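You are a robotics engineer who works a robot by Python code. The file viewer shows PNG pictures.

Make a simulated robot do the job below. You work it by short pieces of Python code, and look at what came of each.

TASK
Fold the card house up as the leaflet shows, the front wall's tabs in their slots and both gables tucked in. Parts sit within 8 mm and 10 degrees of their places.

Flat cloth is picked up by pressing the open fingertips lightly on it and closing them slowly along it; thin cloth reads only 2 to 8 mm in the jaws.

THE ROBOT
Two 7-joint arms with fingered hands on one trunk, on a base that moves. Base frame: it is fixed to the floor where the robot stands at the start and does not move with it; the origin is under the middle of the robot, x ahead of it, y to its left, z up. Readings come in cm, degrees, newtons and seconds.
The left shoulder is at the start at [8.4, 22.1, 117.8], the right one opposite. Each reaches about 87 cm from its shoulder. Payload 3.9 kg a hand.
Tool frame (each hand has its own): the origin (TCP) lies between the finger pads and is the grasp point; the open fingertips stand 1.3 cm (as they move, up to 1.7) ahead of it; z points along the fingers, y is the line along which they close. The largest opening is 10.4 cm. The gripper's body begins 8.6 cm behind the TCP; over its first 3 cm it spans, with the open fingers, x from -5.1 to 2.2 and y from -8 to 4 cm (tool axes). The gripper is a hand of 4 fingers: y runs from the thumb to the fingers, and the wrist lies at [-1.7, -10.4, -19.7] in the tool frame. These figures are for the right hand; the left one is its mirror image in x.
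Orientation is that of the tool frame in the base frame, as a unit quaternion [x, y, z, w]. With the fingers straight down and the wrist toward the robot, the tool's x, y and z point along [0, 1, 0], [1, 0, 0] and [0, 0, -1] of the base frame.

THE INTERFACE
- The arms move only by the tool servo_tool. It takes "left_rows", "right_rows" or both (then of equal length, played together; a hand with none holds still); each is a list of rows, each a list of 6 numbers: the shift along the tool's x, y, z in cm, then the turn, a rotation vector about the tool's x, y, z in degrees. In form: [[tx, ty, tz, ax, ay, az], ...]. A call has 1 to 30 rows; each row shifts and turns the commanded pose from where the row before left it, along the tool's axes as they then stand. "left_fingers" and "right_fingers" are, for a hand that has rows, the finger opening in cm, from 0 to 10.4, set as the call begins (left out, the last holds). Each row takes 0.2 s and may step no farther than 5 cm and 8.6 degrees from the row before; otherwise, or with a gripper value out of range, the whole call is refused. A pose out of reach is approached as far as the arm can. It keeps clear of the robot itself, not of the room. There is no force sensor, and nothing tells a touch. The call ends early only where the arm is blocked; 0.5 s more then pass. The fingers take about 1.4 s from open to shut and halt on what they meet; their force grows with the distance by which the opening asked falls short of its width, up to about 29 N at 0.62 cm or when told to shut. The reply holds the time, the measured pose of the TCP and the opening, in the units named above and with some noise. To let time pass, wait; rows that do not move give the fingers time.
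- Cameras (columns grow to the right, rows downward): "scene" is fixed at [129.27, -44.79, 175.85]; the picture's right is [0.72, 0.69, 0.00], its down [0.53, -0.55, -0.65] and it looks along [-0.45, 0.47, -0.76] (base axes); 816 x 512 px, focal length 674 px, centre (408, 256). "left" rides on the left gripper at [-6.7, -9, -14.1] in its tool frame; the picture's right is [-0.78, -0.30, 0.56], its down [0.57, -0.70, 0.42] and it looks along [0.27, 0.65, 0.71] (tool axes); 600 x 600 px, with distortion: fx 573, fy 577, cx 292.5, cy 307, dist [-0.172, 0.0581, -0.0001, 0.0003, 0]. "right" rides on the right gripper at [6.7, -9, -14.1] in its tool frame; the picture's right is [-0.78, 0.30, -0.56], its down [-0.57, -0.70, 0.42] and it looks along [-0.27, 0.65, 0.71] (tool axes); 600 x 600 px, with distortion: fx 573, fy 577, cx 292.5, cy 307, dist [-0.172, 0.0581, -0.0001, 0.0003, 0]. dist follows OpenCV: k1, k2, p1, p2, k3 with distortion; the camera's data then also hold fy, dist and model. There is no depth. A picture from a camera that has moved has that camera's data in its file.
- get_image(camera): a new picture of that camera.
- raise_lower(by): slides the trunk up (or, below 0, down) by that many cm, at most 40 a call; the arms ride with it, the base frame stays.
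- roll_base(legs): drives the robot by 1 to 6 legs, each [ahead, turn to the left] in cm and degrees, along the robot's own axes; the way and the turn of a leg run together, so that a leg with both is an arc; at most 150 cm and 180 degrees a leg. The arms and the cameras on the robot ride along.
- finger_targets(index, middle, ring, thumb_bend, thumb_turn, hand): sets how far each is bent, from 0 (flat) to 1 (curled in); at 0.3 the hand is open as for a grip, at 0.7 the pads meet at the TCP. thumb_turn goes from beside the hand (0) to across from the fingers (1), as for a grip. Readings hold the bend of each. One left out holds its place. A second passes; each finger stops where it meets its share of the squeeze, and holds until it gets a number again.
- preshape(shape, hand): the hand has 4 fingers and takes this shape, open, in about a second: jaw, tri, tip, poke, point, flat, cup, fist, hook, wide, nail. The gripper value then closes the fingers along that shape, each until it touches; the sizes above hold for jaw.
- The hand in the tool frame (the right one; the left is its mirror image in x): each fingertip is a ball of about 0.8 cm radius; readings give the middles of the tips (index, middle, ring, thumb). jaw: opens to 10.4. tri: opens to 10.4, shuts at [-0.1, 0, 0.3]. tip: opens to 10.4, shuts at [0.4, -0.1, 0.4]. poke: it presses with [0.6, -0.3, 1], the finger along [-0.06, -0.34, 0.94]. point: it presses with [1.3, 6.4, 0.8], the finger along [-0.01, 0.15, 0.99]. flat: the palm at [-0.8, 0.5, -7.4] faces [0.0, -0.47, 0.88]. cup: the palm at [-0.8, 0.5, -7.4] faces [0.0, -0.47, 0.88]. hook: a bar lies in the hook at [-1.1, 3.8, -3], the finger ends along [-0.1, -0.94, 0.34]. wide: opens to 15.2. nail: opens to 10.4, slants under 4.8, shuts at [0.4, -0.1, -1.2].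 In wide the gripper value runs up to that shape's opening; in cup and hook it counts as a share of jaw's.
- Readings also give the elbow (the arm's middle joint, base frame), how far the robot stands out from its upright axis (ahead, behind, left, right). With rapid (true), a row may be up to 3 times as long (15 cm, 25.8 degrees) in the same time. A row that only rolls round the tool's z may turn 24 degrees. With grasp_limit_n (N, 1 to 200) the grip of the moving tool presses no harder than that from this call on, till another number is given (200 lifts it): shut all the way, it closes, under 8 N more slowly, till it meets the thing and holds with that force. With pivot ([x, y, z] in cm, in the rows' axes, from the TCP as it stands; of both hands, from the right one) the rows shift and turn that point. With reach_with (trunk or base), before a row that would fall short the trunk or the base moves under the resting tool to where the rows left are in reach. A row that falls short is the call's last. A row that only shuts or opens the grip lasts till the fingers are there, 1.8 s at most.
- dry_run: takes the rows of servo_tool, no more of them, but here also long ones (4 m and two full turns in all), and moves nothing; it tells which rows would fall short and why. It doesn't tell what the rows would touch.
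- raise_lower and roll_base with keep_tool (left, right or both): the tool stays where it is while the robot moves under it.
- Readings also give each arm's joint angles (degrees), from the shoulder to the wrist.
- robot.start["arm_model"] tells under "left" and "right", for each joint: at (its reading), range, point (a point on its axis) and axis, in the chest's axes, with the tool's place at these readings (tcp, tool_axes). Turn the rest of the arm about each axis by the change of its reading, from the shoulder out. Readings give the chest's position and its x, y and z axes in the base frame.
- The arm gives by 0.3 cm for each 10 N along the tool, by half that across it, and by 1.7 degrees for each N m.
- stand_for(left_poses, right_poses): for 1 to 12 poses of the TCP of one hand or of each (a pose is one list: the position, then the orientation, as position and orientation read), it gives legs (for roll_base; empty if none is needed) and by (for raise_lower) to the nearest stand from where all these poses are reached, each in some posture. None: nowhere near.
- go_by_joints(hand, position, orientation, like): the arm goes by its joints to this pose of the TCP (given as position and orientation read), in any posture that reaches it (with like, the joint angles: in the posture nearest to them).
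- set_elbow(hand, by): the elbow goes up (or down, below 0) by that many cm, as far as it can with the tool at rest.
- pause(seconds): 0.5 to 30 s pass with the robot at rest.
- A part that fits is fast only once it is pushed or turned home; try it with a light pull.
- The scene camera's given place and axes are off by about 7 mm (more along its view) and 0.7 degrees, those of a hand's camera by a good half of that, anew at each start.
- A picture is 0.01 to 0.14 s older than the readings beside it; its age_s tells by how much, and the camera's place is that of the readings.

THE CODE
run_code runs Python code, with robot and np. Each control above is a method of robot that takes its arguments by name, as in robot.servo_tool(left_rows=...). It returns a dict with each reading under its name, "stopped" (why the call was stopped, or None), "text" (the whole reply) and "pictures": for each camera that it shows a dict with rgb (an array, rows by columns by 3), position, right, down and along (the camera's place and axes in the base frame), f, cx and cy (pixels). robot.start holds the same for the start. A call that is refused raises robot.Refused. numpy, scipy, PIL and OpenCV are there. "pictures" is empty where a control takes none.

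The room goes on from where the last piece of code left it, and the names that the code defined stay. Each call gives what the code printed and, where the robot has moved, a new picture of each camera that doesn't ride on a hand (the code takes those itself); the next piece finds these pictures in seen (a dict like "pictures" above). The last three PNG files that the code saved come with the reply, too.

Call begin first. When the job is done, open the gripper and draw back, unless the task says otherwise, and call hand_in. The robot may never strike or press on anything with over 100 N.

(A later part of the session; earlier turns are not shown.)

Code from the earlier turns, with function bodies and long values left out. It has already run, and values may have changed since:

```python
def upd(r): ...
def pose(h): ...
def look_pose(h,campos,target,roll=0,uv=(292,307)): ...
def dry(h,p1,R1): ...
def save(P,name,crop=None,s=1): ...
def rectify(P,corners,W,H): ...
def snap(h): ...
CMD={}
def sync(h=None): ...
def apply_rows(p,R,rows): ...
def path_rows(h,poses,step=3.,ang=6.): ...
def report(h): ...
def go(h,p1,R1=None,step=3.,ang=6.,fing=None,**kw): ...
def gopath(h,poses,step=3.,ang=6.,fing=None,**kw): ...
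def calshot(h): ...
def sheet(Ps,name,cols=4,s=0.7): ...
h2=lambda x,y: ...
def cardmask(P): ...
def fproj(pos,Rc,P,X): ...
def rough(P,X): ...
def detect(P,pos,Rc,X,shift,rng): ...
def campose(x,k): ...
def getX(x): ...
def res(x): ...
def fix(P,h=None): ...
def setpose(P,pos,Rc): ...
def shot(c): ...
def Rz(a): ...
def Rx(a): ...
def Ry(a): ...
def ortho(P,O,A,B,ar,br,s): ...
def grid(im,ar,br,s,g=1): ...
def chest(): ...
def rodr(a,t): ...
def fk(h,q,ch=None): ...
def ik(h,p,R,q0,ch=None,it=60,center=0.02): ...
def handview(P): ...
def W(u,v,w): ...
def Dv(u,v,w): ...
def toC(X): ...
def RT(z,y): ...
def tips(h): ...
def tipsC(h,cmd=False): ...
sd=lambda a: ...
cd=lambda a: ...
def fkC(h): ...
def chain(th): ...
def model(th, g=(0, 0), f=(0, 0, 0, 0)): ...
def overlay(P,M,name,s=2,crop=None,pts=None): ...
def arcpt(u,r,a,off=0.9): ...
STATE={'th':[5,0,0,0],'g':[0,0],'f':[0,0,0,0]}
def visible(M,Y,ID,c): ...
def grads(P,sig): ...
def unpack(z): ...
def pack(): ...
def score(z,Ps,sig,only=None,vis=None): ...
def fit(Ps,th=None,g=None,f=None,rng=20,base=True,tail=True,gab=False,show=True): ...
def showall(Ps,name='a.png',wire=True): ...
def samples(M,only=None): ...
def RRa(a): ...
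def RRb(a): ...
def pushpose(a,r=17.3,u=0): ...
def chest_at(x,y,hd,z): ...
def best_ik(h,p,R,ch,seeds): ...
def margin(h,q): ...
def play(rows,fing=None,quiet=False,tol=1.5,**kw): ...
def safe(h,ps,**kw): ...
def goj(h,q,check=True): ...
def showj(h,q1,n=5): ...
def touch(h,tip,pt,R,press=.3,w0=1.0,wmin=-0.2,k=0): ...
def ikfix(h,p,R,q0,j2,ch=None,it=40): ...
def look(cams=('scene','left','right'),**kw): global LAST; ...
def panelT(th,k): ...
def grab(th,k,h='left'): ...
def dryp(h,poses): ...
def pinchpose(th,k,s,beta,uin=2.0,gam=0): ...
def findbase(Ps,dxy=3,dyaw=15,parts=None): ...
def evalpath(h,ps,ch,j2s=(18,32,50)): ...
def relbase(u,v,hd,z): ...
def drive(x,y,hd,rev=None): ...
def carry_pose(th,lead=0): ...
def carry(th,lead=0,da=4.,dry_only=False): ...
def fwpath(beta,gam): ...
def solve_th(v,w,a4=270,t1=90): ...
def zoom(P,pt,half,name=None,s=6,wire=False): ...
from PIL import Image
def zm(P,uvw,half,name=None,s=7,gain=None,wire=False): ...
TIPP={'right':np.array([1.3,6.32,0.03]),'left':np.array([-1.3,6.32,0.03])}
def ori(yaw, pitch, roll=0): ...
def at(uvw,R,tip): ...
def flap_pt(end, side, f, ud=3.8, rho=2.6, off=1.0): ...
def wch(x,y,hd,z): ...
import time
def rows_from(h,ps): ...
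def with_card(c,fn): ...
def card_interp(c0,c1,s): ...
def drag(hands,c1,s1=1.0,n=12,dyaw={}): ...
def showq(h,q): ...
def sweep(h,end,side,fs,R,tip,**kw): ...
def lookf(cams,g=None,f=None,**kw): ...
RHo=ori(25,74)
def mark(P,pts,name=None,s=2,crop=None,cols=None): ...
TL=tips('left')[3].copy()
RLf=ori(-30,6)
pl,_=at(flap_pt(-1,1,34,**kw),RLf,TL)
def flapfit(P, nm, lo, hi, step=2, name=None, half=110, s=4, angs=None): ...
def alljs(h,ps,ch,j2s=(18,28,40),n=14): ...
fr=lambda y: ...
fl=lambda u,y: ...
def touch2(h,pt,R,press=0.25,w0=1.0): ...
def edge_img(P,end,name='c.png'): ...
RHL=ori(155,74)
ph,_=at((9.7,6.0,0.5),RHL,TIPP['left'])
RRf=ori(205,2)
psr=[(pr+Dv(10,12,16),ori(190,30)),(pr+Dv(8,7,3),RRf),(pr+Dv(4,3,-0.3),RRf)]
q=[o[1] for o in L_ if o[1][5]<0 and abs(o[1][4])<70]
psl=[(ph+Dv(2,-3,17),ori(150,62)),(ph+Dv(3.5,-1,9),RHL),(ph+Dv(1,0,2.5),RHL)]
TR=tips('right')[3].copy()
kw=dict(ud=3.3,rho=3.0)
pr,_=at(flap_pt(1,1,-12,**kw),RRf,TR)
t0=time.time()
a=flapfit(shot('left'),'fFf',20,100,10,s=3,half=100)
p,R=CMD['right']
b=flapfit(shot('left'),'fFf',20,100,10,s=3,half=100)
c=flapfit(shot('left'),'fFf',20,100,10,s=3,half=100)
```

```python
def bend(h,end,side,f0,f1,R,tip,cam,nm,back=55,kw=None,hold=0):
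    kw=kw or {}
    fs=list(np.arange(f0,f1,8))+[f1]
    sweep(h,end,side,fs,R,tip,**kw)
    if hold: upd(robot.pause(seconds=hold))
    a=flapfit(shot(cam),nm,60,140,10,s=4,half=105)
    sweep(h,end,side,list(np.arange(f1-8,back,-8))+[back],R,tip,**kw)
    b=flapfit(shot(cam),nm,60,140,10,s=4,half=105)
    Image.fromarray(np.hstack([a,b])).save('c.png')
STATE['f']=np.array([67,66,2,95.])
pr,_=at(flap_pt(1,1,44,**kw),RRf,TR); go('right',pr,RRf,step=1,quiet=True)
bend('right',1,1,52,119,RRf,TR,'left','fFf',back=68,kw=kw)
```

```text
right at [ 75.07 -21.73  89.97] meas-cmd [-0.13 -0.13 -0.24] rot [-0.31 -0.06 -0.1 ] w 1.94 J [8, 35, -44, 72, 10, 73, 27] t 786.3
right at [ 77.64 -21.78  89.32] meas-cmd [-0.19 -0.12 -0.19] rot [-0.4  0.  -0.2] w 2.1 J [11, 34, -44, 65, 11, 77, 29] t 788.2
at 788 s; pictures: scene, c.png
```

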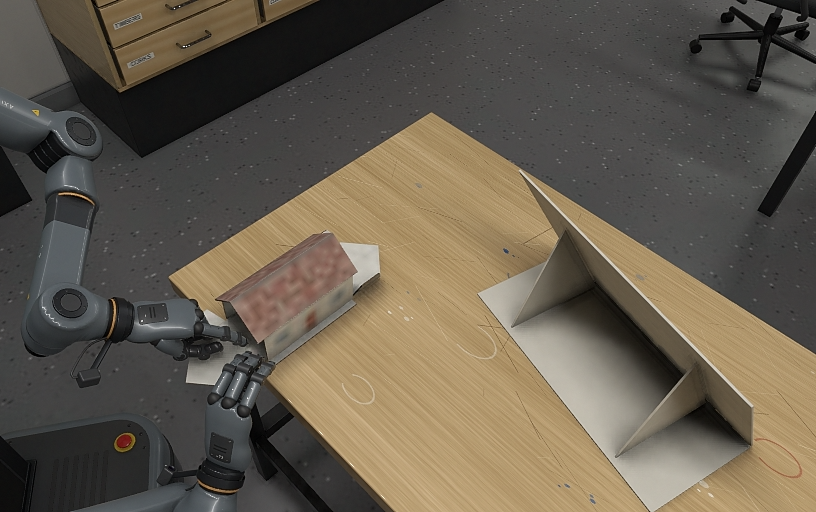

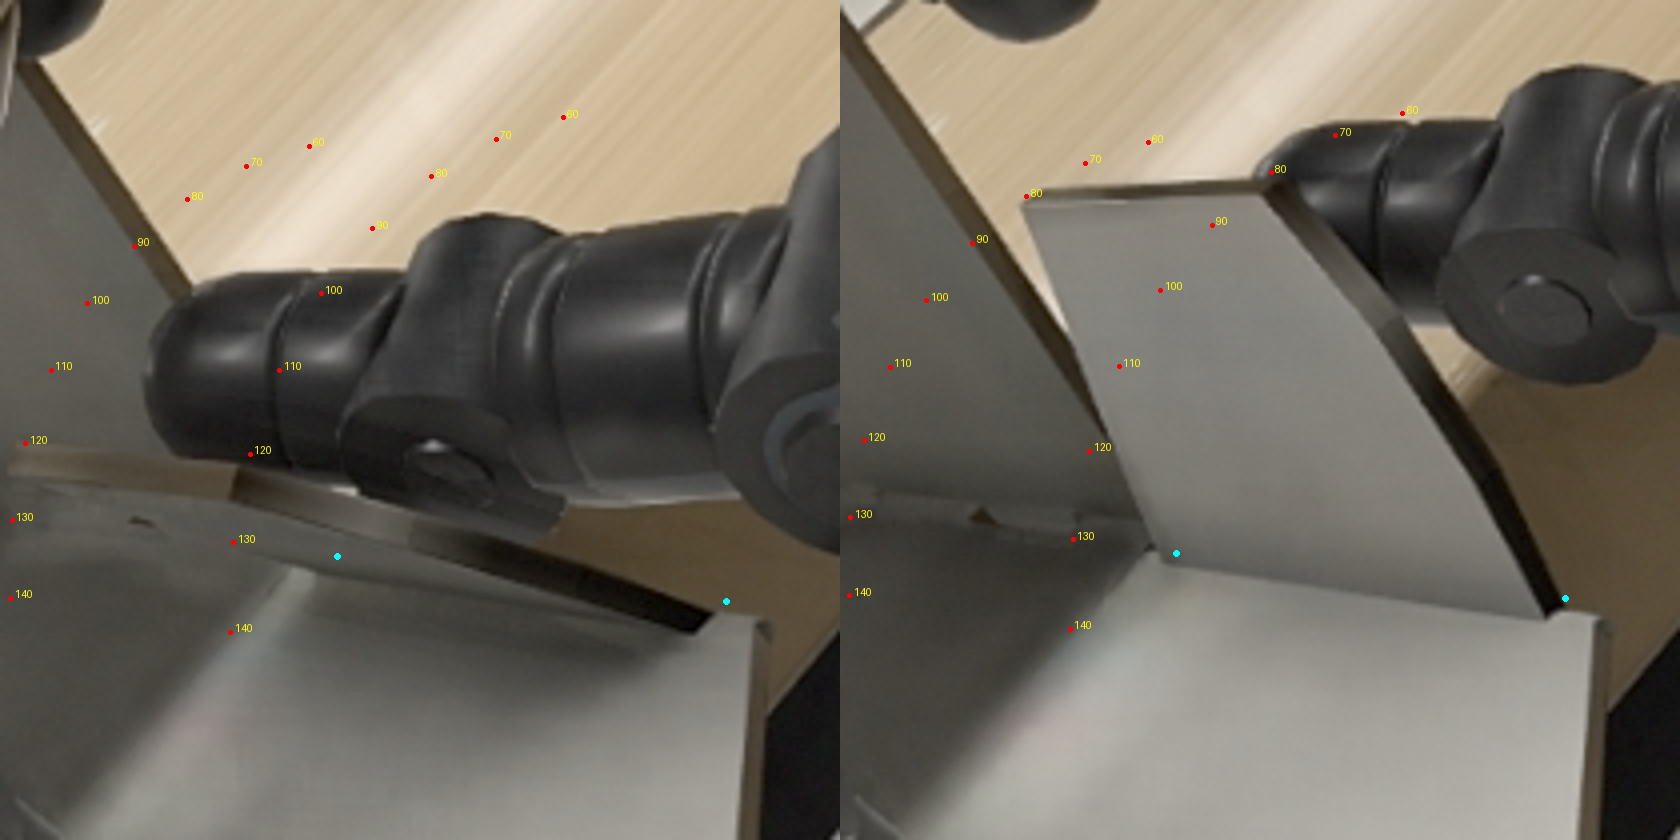

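```python
bend('right',1,1,76,122,RRf,TR,'left','fFf',back=76,kw=kw,hold=30)
```

```text
right at [ 75.08 -21.79  90.08] meas-cmd [ 0.05 -0.19 -0.09] rot [-0.32  0.02 -0.18] w 2.08 J [8, 35, -44, 72, 10, 73, 27] t 790.1
right at [ 77.4  -21.64  89.61] meas-cmd [-0.07  0.01 -0.16] rot [-0.32  0.02 -0.03] w 2.06 J [11, 35, -44, 67, 11, 76, 29] t 821.8
at 822 s; pictures: scene, c.png
```

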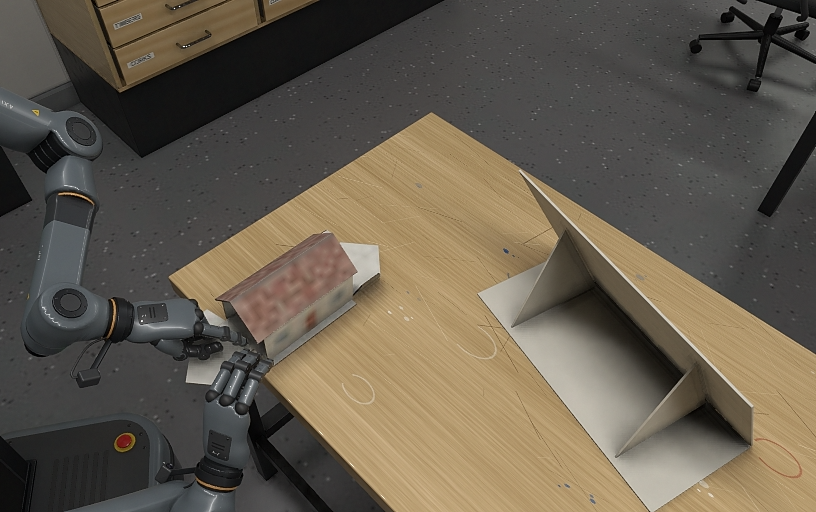

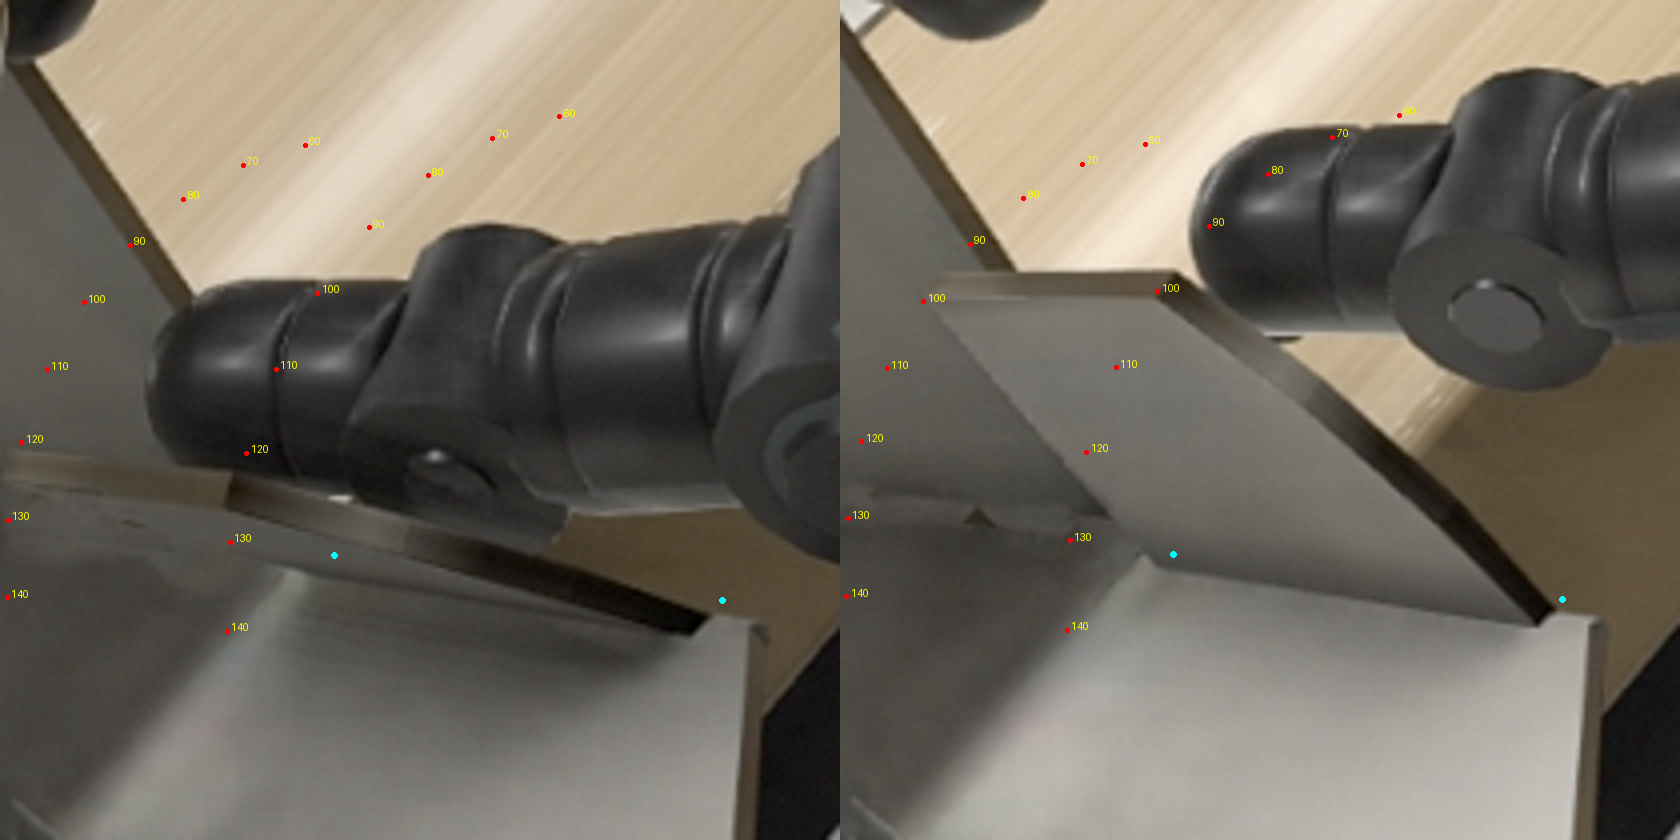

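```python
STATE['f']=np.array([67,66,2,96.])
p,R=CMD['right']; gopath('right',[(p+Dv(3,3,0),R),(p+Dv(9,9,5),R)],quiet=True)
p,R=CMD['left']; gopath('left',[(p+Dv(0,0,0.7),R),(p+Dv(1.5,0,4),R)],step=0.8,quiet=True)
p,R=CMD['left']
safe('left',[(p+Dv(1,-1,7),R),(W(21,-10,16),ori(138,55))])
upd(robot.raise_lower(by=-6)); sync()
upd(robot.preshape(shape='jaw',hand='left')); play({'left':[[0]*6]*7},{'left':2.0},quiet=True,grasp_limit_n=25)
upd(robot.preshape(shape='point',hand='right'))
TL=tips('left')[3].copy(); RLf=ori(138,0); kw=dict(ud=3.2,rho=3.0)
pl,_=at(flap_pt(1,-1,-12,**kw),RLf,TL)
psl=[(W(21,-10,9),ori(138,25)),(pl+Dv(6,-6,1),RLf),(pl+Dv(4,-3,-0.3),RLf)]
print(dryp('left',psl+[(pl,RLf),at(flap_pt(1,-1,120,**kw),RLf,TL)]))
RHo=ori(183,75); ph,_=at((9.6,4.2,0.5),RHo,TIPP['right'])
psr=[(CMD['right'][0]+Dv(2,-2,9),ori(195,40)),(ph+Dv(5,2,10),RHo),(ph+Dv(1,0,2.5),RHo)]
print(dryp('right',psr)); report('left'); report('right')
```

```text
Traceback (most recent call last):
  File "code137", line 5, in <module>
    safe('left',[(p+Dv(1,-1,7),R),(W(21,-10,16),ori(138,55))])
    ~~~~^^^^^^^^^^^^^^^^^^^^^^^^^^^^^^^^^^^^^^^^^^^^^^^^^^^^^^
  File "code34", line 23, in safe
    if not t.startswith('every'): raise RuntimeError(t[:400])
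                                  ^^^^^^^^^^^^^^^^^^^^^^^^^^^
RuntimeError: left hand would fall short: row 13, 14, 15, 16 (row 13: the arm would meet the robot's body; short by 1.2 cm and 2.0 degrees; the last pose is in reach with the trunk moved by 15.0 cm; with reach_with the robot looks for a place from which the rows are in reach)
left fingertips at the last pose, as now bent (base frame): [[59.2, -27.2, 105.0], [51.3, -32.0, 105.6], [49.5, -31.1, 106.0], [56.7, -30
at 825 s; pictures: scene
```

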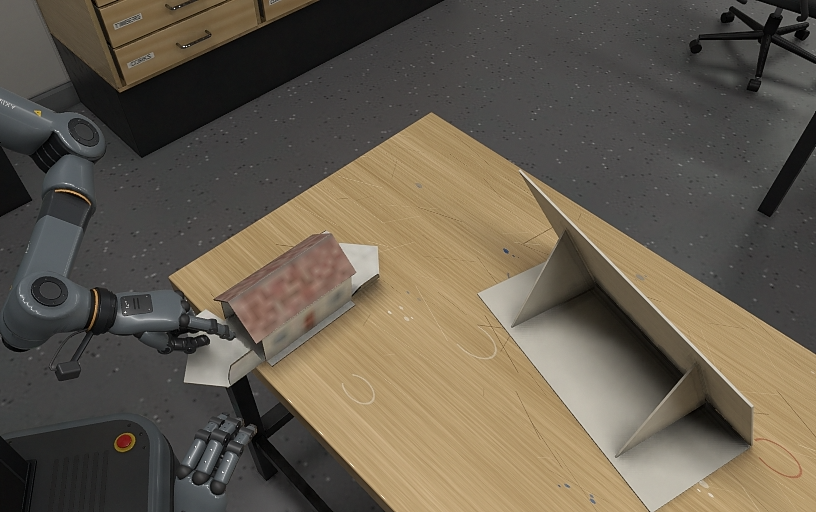

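```python
p,R=CMD['left']
safe('left',[(p+Dv(1,-1,7),R),(W(13,-8.3,16.7),ori(138,55))])
upd(robot.raise_lower(by=-6)); sync()
upd(robot.preshape(shape='jaw',hand='left')); play({'left':[[0]*6]*7},{'left':2.0},quiet=True,grasp_limit_n=25)
upd(robot.preshape(shape='point',hand='right'))
TL=tips('left')[3].copy(); RLf=ori(138,0); kw=dict(ud=3.2,rho=3.0)
pl,_=at(flap_pt(1,-1,-12,**kw),RLf,TL)
psl=[(W(15.5,-10.7,8.7),ori(138,25)),(pl+Dv(6,-6,1),RLf),(pl+Dv(4,-3,-0.3),RLf)]
print(dryp('left',psl+[(pl,RLf),at(flap_pt(1,-1,120,**kw),RLf,TL)]))
RHo=ori(183,75); ph,_=at((9.6,4.2,0.5),RHo,TIPP['right'])
psr=[(CMD['right'][0]+Dv(0,-2,12),ori(195,40)),(ph+Dv(5,2,10),RHo),(ph+Dv(1,0,2.5),RHo)]
print(dryp('right',psr)); report('left'); report('right')
```

```text
left at [ 56.46 -21.84 102.33] meas-cmd [-0.18  0.25  0.33] rot [-0.08 -0.09 -0.04] w 9.59 J [10, 40, -67, 144, -42, -81, 68] t 827.6
left hand would fall short: row 5, 6, 7, 8, 9, 10, 11, 12 (row 5: the arm would meet the robot's body; short by 0.8 cm and 5.0 degrees; another posture of the arm reaches the last pose; with reach_with the robot looks for a place from which the rows are in reach)
left fingertips at the last pose, as now bent (base frame): [[66.5, -21.5, 91.9], [65.2, -20.2, 91.9], [63.4, -19.2, 91.9], [65.9, -21.1, 88.2]]
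every row is in reach
right fingertips at the last pose, as now bent (base frame): [[69.2, -20.0, 88.5], [71.8, -28.2, 91.3], [73.7, -28.5, 92.0], [68.5, -23.8, 90.0]]
left at [ 56.54 -21.85  96.4 ] meas-cmd [0.05 0.1  0.09] rot [0. 0. 0.] w 2.05 J [10, 40, -67, 144, -43, -80, 68] t 834.7
right at [ 86.04 -30.79  88.54] meas-cmd [-0.07  0.04 -0.11] rot [ 0.   -0.   -0.16] w 0.0 J [4, 50, -37, 74, 15, 82, 37] t 834.7
at 835 s; pictures: scene
```

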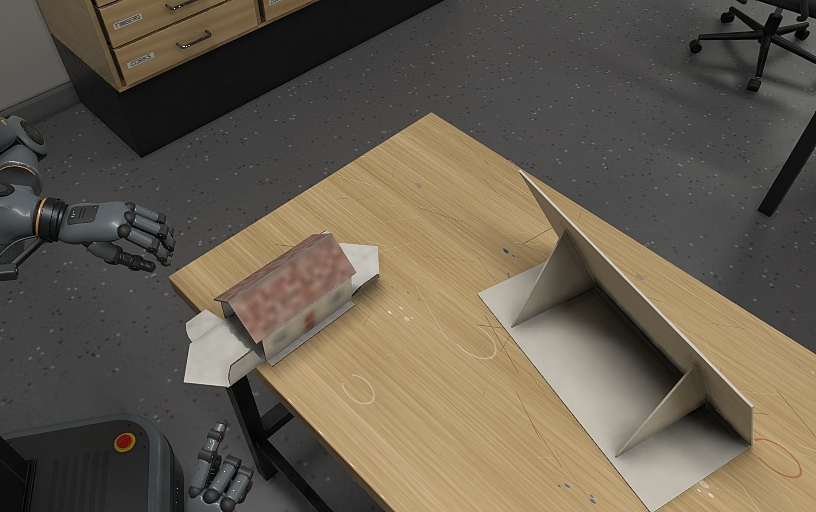

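```python
tail=[(pl+Dv(3.5,-3,-0.3),RLf),(pl,RLf),at(flap_pt(1,-1,120,**kw),RLf,TL)]
opts={'a':[(W(13,-9,9),ori(134,25)),(pl+Dv(4,-4.5,2),RLf)],
      'b':[(W(14,-9,5),ori(135,50)),(W(15,-9,3),ori(135,25)),(pl+Dv(4,-4.5,1),RLf)],
      'c':[(W(13,-9,11),ori(125,20)),(pl+Dv(4,-4.5,3),ori(130,0))],
      'd':[(W(15,-8,4),ori(138,55)),(pl+Dv(4,-4.5,1),RLf)]}
for k,o in opts.items(): print(k,dryp('left',o+tail)[:200].split('\n')[0])
```

```text
a every row is in reach
b every row is in reach
c every row is in reach
d every row is in reach
at 835 s; pictures: scene
```

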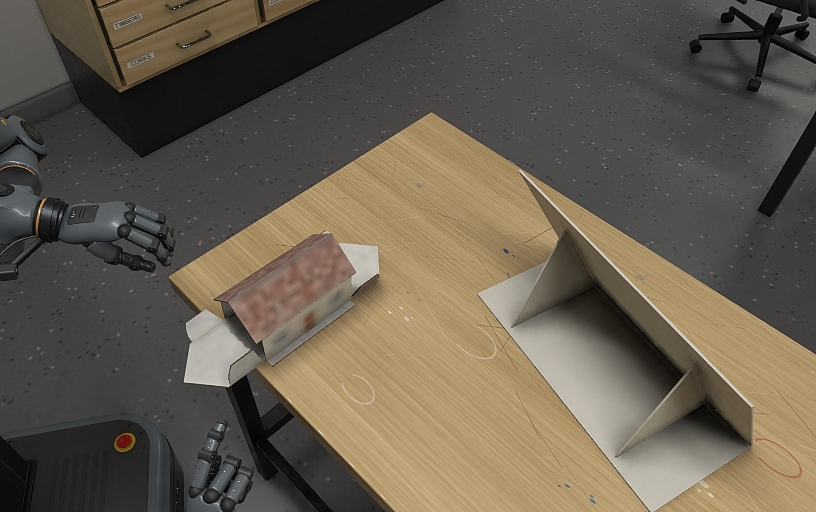

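```python
safe('left',opts['a']+tail[:1])
safe('right',psr)
lookf(('scene','right','left'))
```

```text
left at [ 59.23 -24.5   84.99] meas-cmd [ 0.    0.1  -0.18] rot [ 0.23 -0.09  0.18] w 2.05 J [11, 28, -76, 83, -116, -89, 131] t 837.7
right at [ 70.48 -26.06  86.78] meas-cmd [-0.19 -0.    0.09] rot [-0.05  0.    0.07] w 9.61 J [-9, 26, -4, 127, -135, 64, 160] t 843.1
FIT O [65.35 -9.51 85.3 ] yaw -92.5 th [96.  42.  83.3 49.8] cum [ 96.  138.1 221.3 271.1] g [1. 1.] f [ 64.  67.   3. 101.] tip [11.37  0.07] score 278
at 843 s; pictures: scene, a.png, b.png
```

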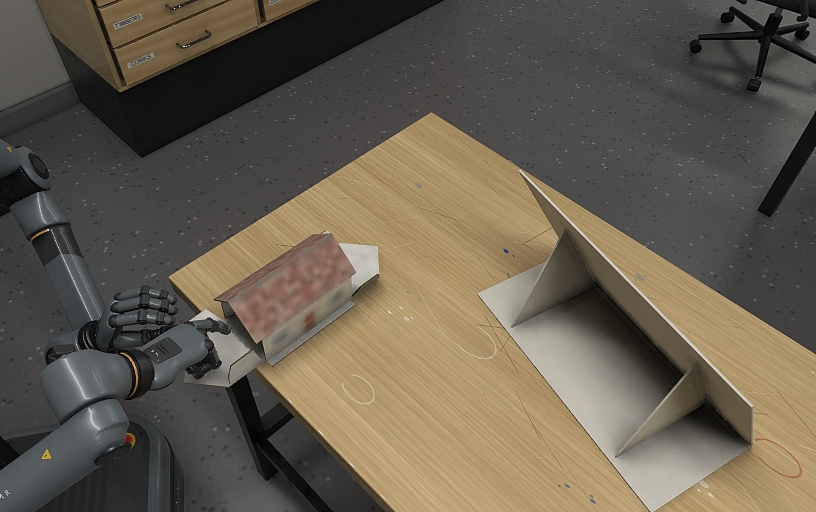

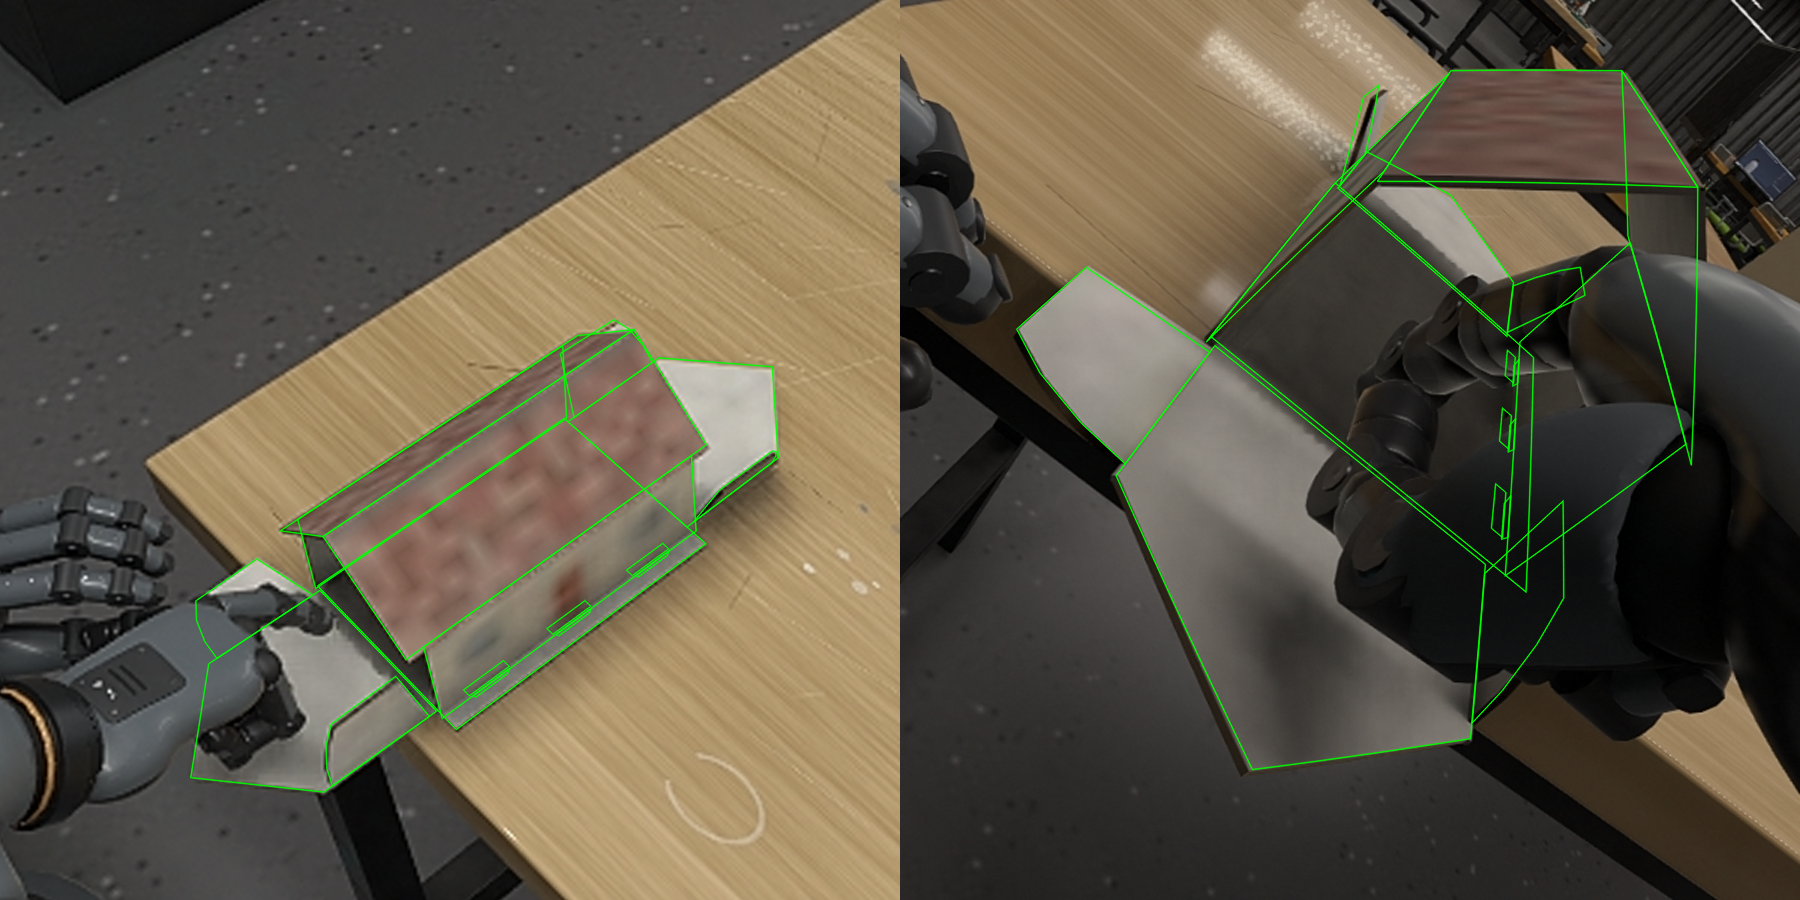

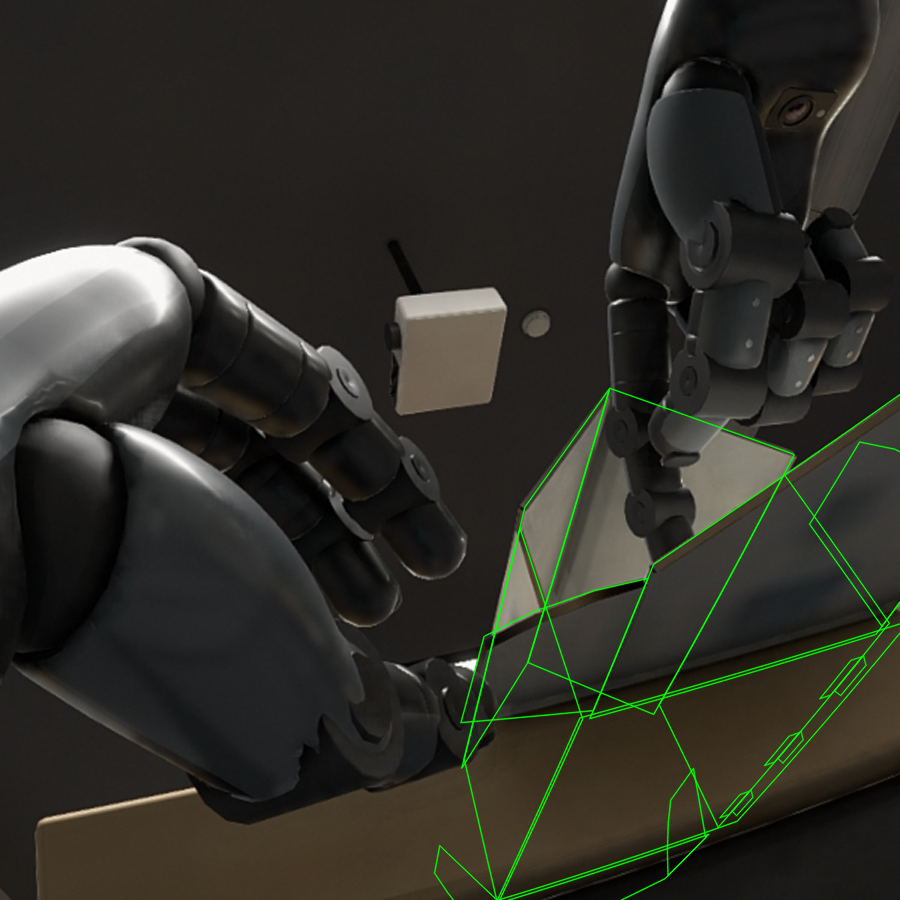

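```python
touch2('right',(9.5,4.2),RHo,0.5); report('right')
pl,_=at(flap_pt(1,-1,-12,**kw),RLf,TL)
gopath('left',[(pl+Dv(2,-1,-0.1),RLf),(pl,RLf)],step=1.2,quiet=True); print(tipsC('left'))
sweep('left',1,-1,np.arange(-4,77,8),RLf,TL,**kw); report('right')
lookf(('scene','right'),f=[66,66,74,99])
```

```text
right ['0.70:0.72', '0.55:0.79', '0.40:0.62', '0.25:0.49', '0.10:0.47', '-0.05:0.59']
right at [ 70.64 -25.22  84.07] meas-cmd [0.03 0.03 0.43] rot [0.75 0.24 0.1 ] w 0.0 J [-10, 25, -6, 123, -136, 59, 157] t 847.7
[[12.19 -1.73  1.97]
 [10.96 -3.23  1.91]
 [ 9.98 -4.98  1.94]
 [11.75 -2.45 -1.73]]
left at [ 63.09 -21.28  89.72] meas-cmd [-0.12  0.11 -0.02] rot [0.03 0.08 0.29] w 2.0 J [16, 28, -72, 88, -111, -82, 127] t 851.6
right at [ 70.47 -25.25  84.19] meas-cmd [-0.14  0.    0.55] rot [0.75 0.24 0.1 ] w 9.58 J [-10, 25, -6, 123, -136, 59, 157] t 851.6
FIT O [65.46 -9.57 85.3 ] yaw -92.2 th [95.1 43.8 82.4 51.5] cum [ 95.1 138.9 221.3 272.8] g [0. 1.] f [ 66.  68.  73. 100.] tip [11.12  0.01] score 227
at 852 s; pictures: scene, a.png
```

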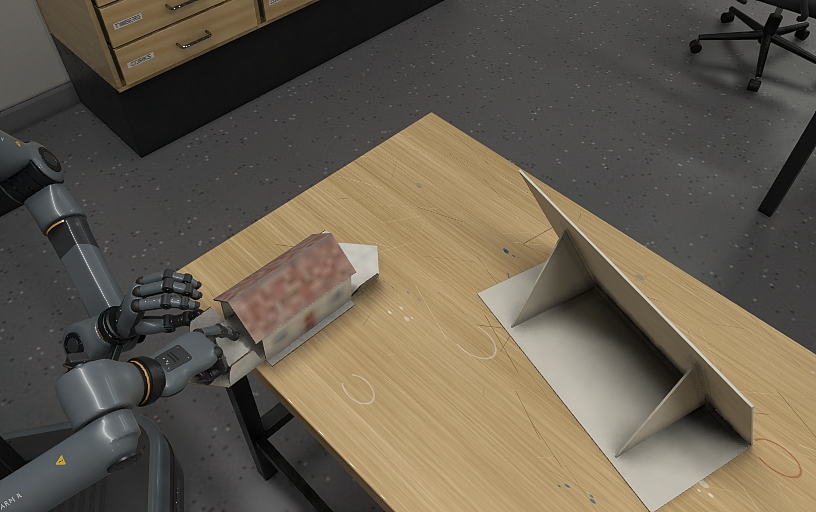

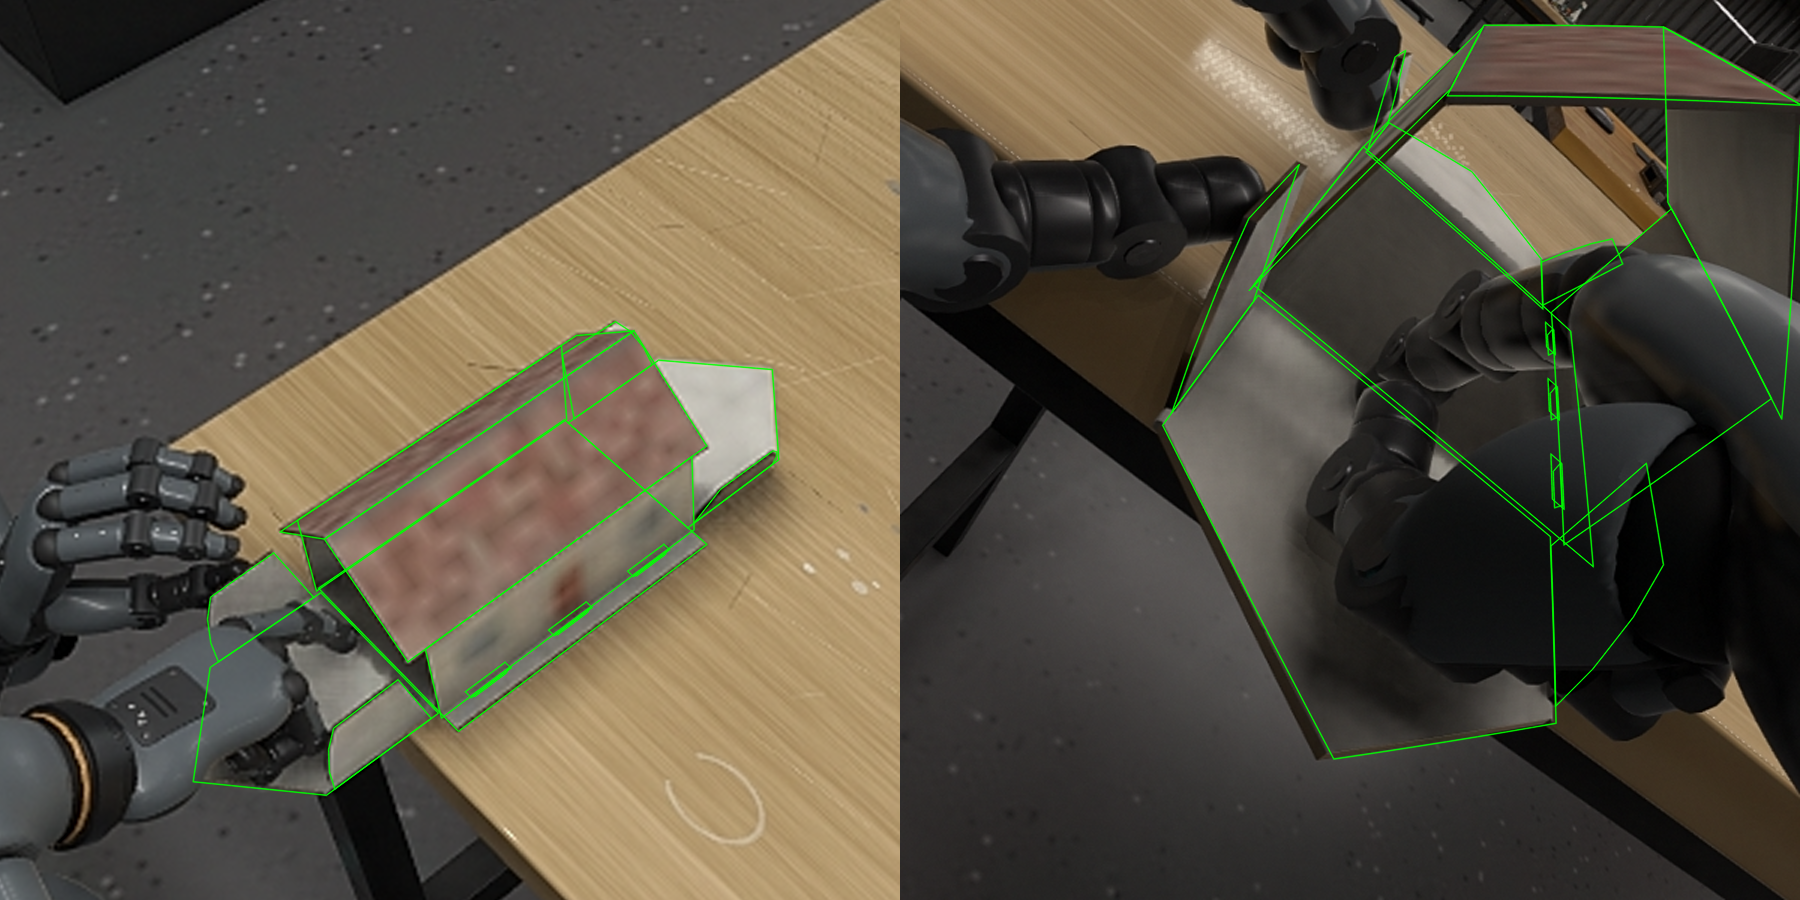

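```python
STATE['f']=np.array([66,66,100,99.])
bend('left',1,-1,84,118,RLf,TL,'right','fFb',back=74,kw=kw,hold=22); print(tipsC('left'))
```

```text
left at [ 65.54 -21.46  90.08] meas-cmd [-0.07  0.08 -0.11] rot [0.11 0.05 0.26] w 2.23 J [18, 25, -71, 85, -110, -81, 127] t 853.9
left at [ 63.29 -21.38  89.43] meas-cmd [-0.01  0.07 -0.25] rot [0.14 0.12 0.18] w 2.05 J [16, 28, -72, 88, -111, -82, 127] t 877.6
[[12.11 -0.83  5.94]
 [10.87 -2.32  5.88]
 [ 9.89 -4.07  5.91]
 [11.62 -1.49  2.22]]
at 878 s; pictures: scene, c.png
```

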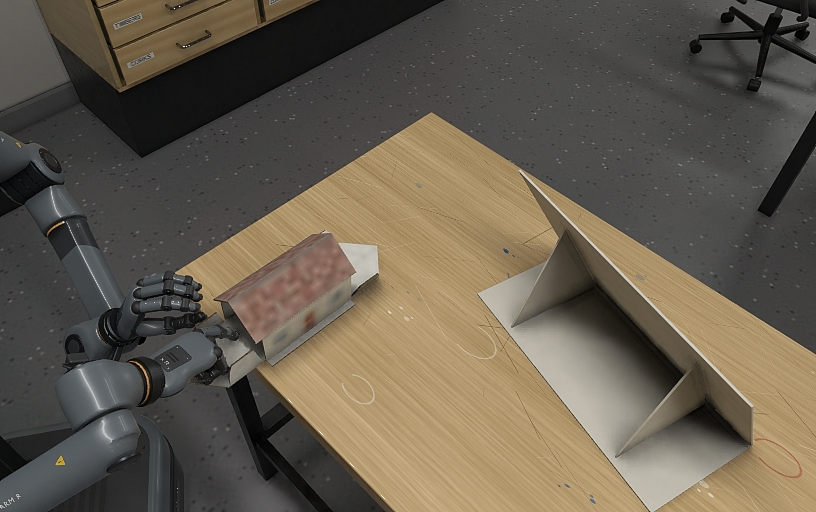

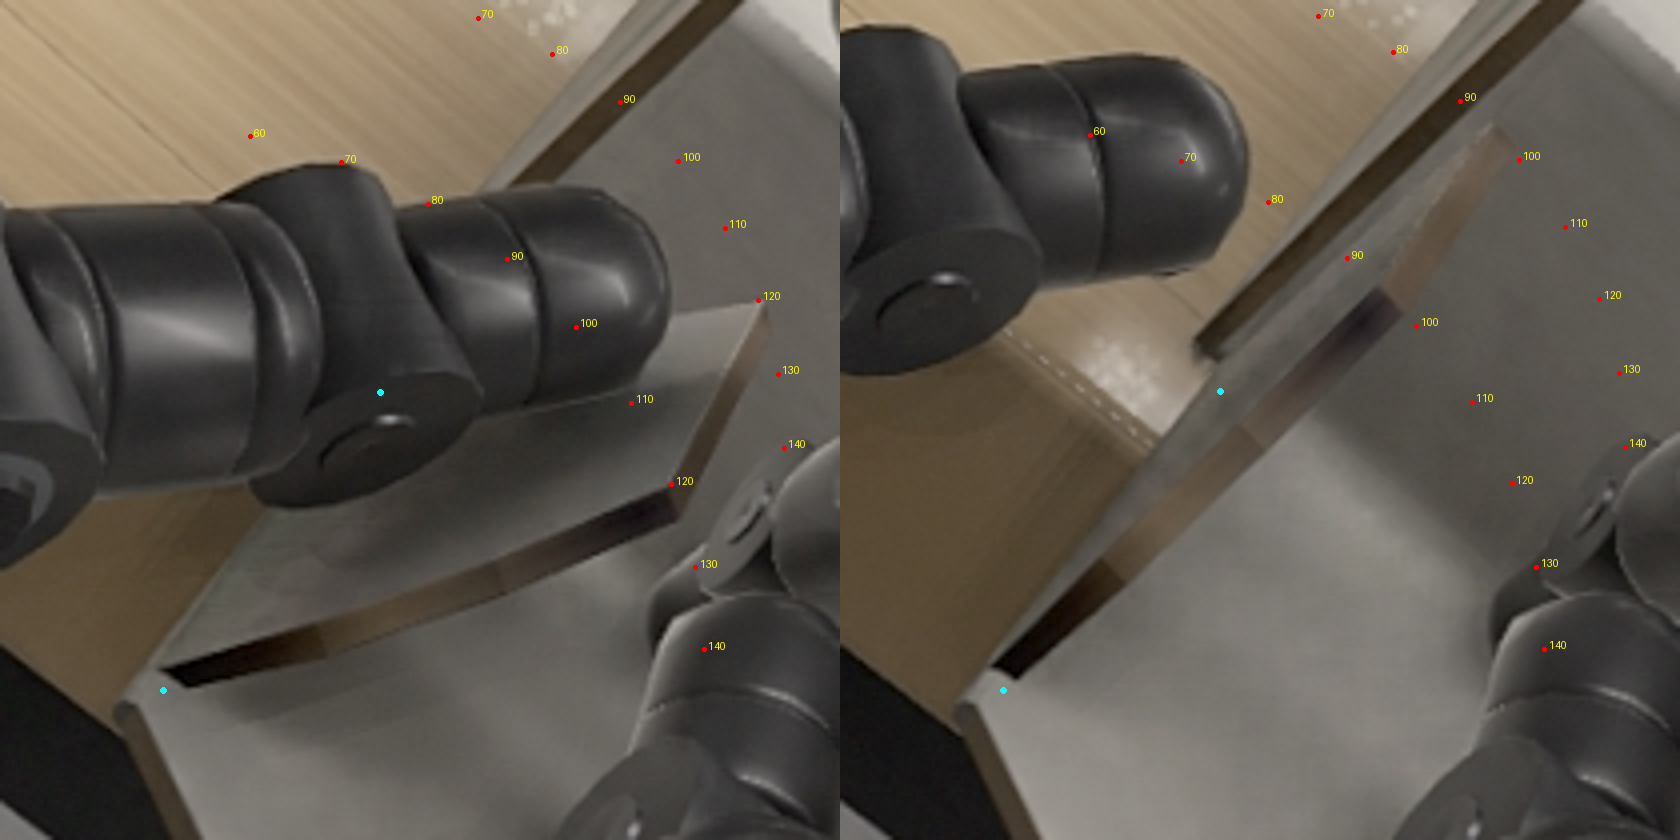

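```python
STATE['f']=np.array([66,66,96,98.])
p,R=CMD['left']; safe('left',[(p+Dv(3,-3.5,0.5),R),(W(13,-10,10),ori(134,25))])
p,R=CMD['right']; gopath('right',[(p+Dv(0,0,0.8),R),(p+Dv(1.5,0,4),R)],step=0.8,quiet=True)
for roll in (0,-20,20):
    pp,RR=look_pose('right',W(36,4.5,9),W(10,5.5,4),roll,(230,250))
    print(roll,toC(pp).round(1),toC(pp+RR@TIPP['right']).round(1),dryp('right',[(CMD['right'][0]+Dv(7,0,1),CMD['right'][1]),(pp,RR)])[:150].split('\n')[0])
```

```text
left at [ 54.92 -21.95  95.38] meas-cmd [-0.06  0.23  0.08] rot [0.36 0.31 0.01] w 2.03 J [5, 54, -70, 130, -87, -65, 108] t 879.4
0 [20.2  7.   0.7] [15.3  8.4  4.6] every row is in reach
-20 [20.1  8.6  1.6] [15.1  8.4  5.7] every row is in reach
20 [20.2  5.1  0.3] [15.5  8.1  3.6] every row is in reach
at 881 s; pictures: scene
```

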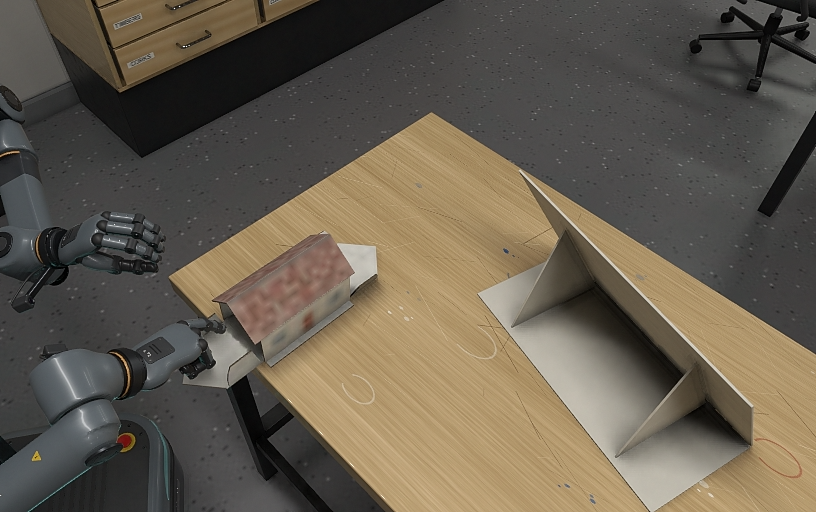

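```python
pp,RR=look_pose('right',W(41,5.5,10),W(10,5.5,4),0,(190,215))
print(toC(pp),toC(pp+RR@TIPP['right']))
safe('right',[(CMD['right'][0]+Dv(9,0,1),CMD['right'][1]),(pp,RR)])
lookf(('scene','right'))
zm(LAST[1],(10,5.5,5),150,'c.png',s=5);
```

```text
[25.82  8.51  0.77] [20.72 10.07  4.41]
right at [ 72.95 -35.82  86.16] meas-cmd [-0.05 -0.13  0.09] rot [0.22 0.26 0.18] w 0.0 J [-37, 13, 9, 119, -87, 51, 135] t 883.8
FIT O [65.13 -9.82 85.3 ] yaw -91.9 th [97.4 42.3 81.  52.9] cum [ 97.4 139.7 220.7 273.6] g [-0. -0.] f [ 68.  66. 100.  99.] tip [11.43 -0.03] score 250
at 884 s; pictures: scene, a.png, c.png
```

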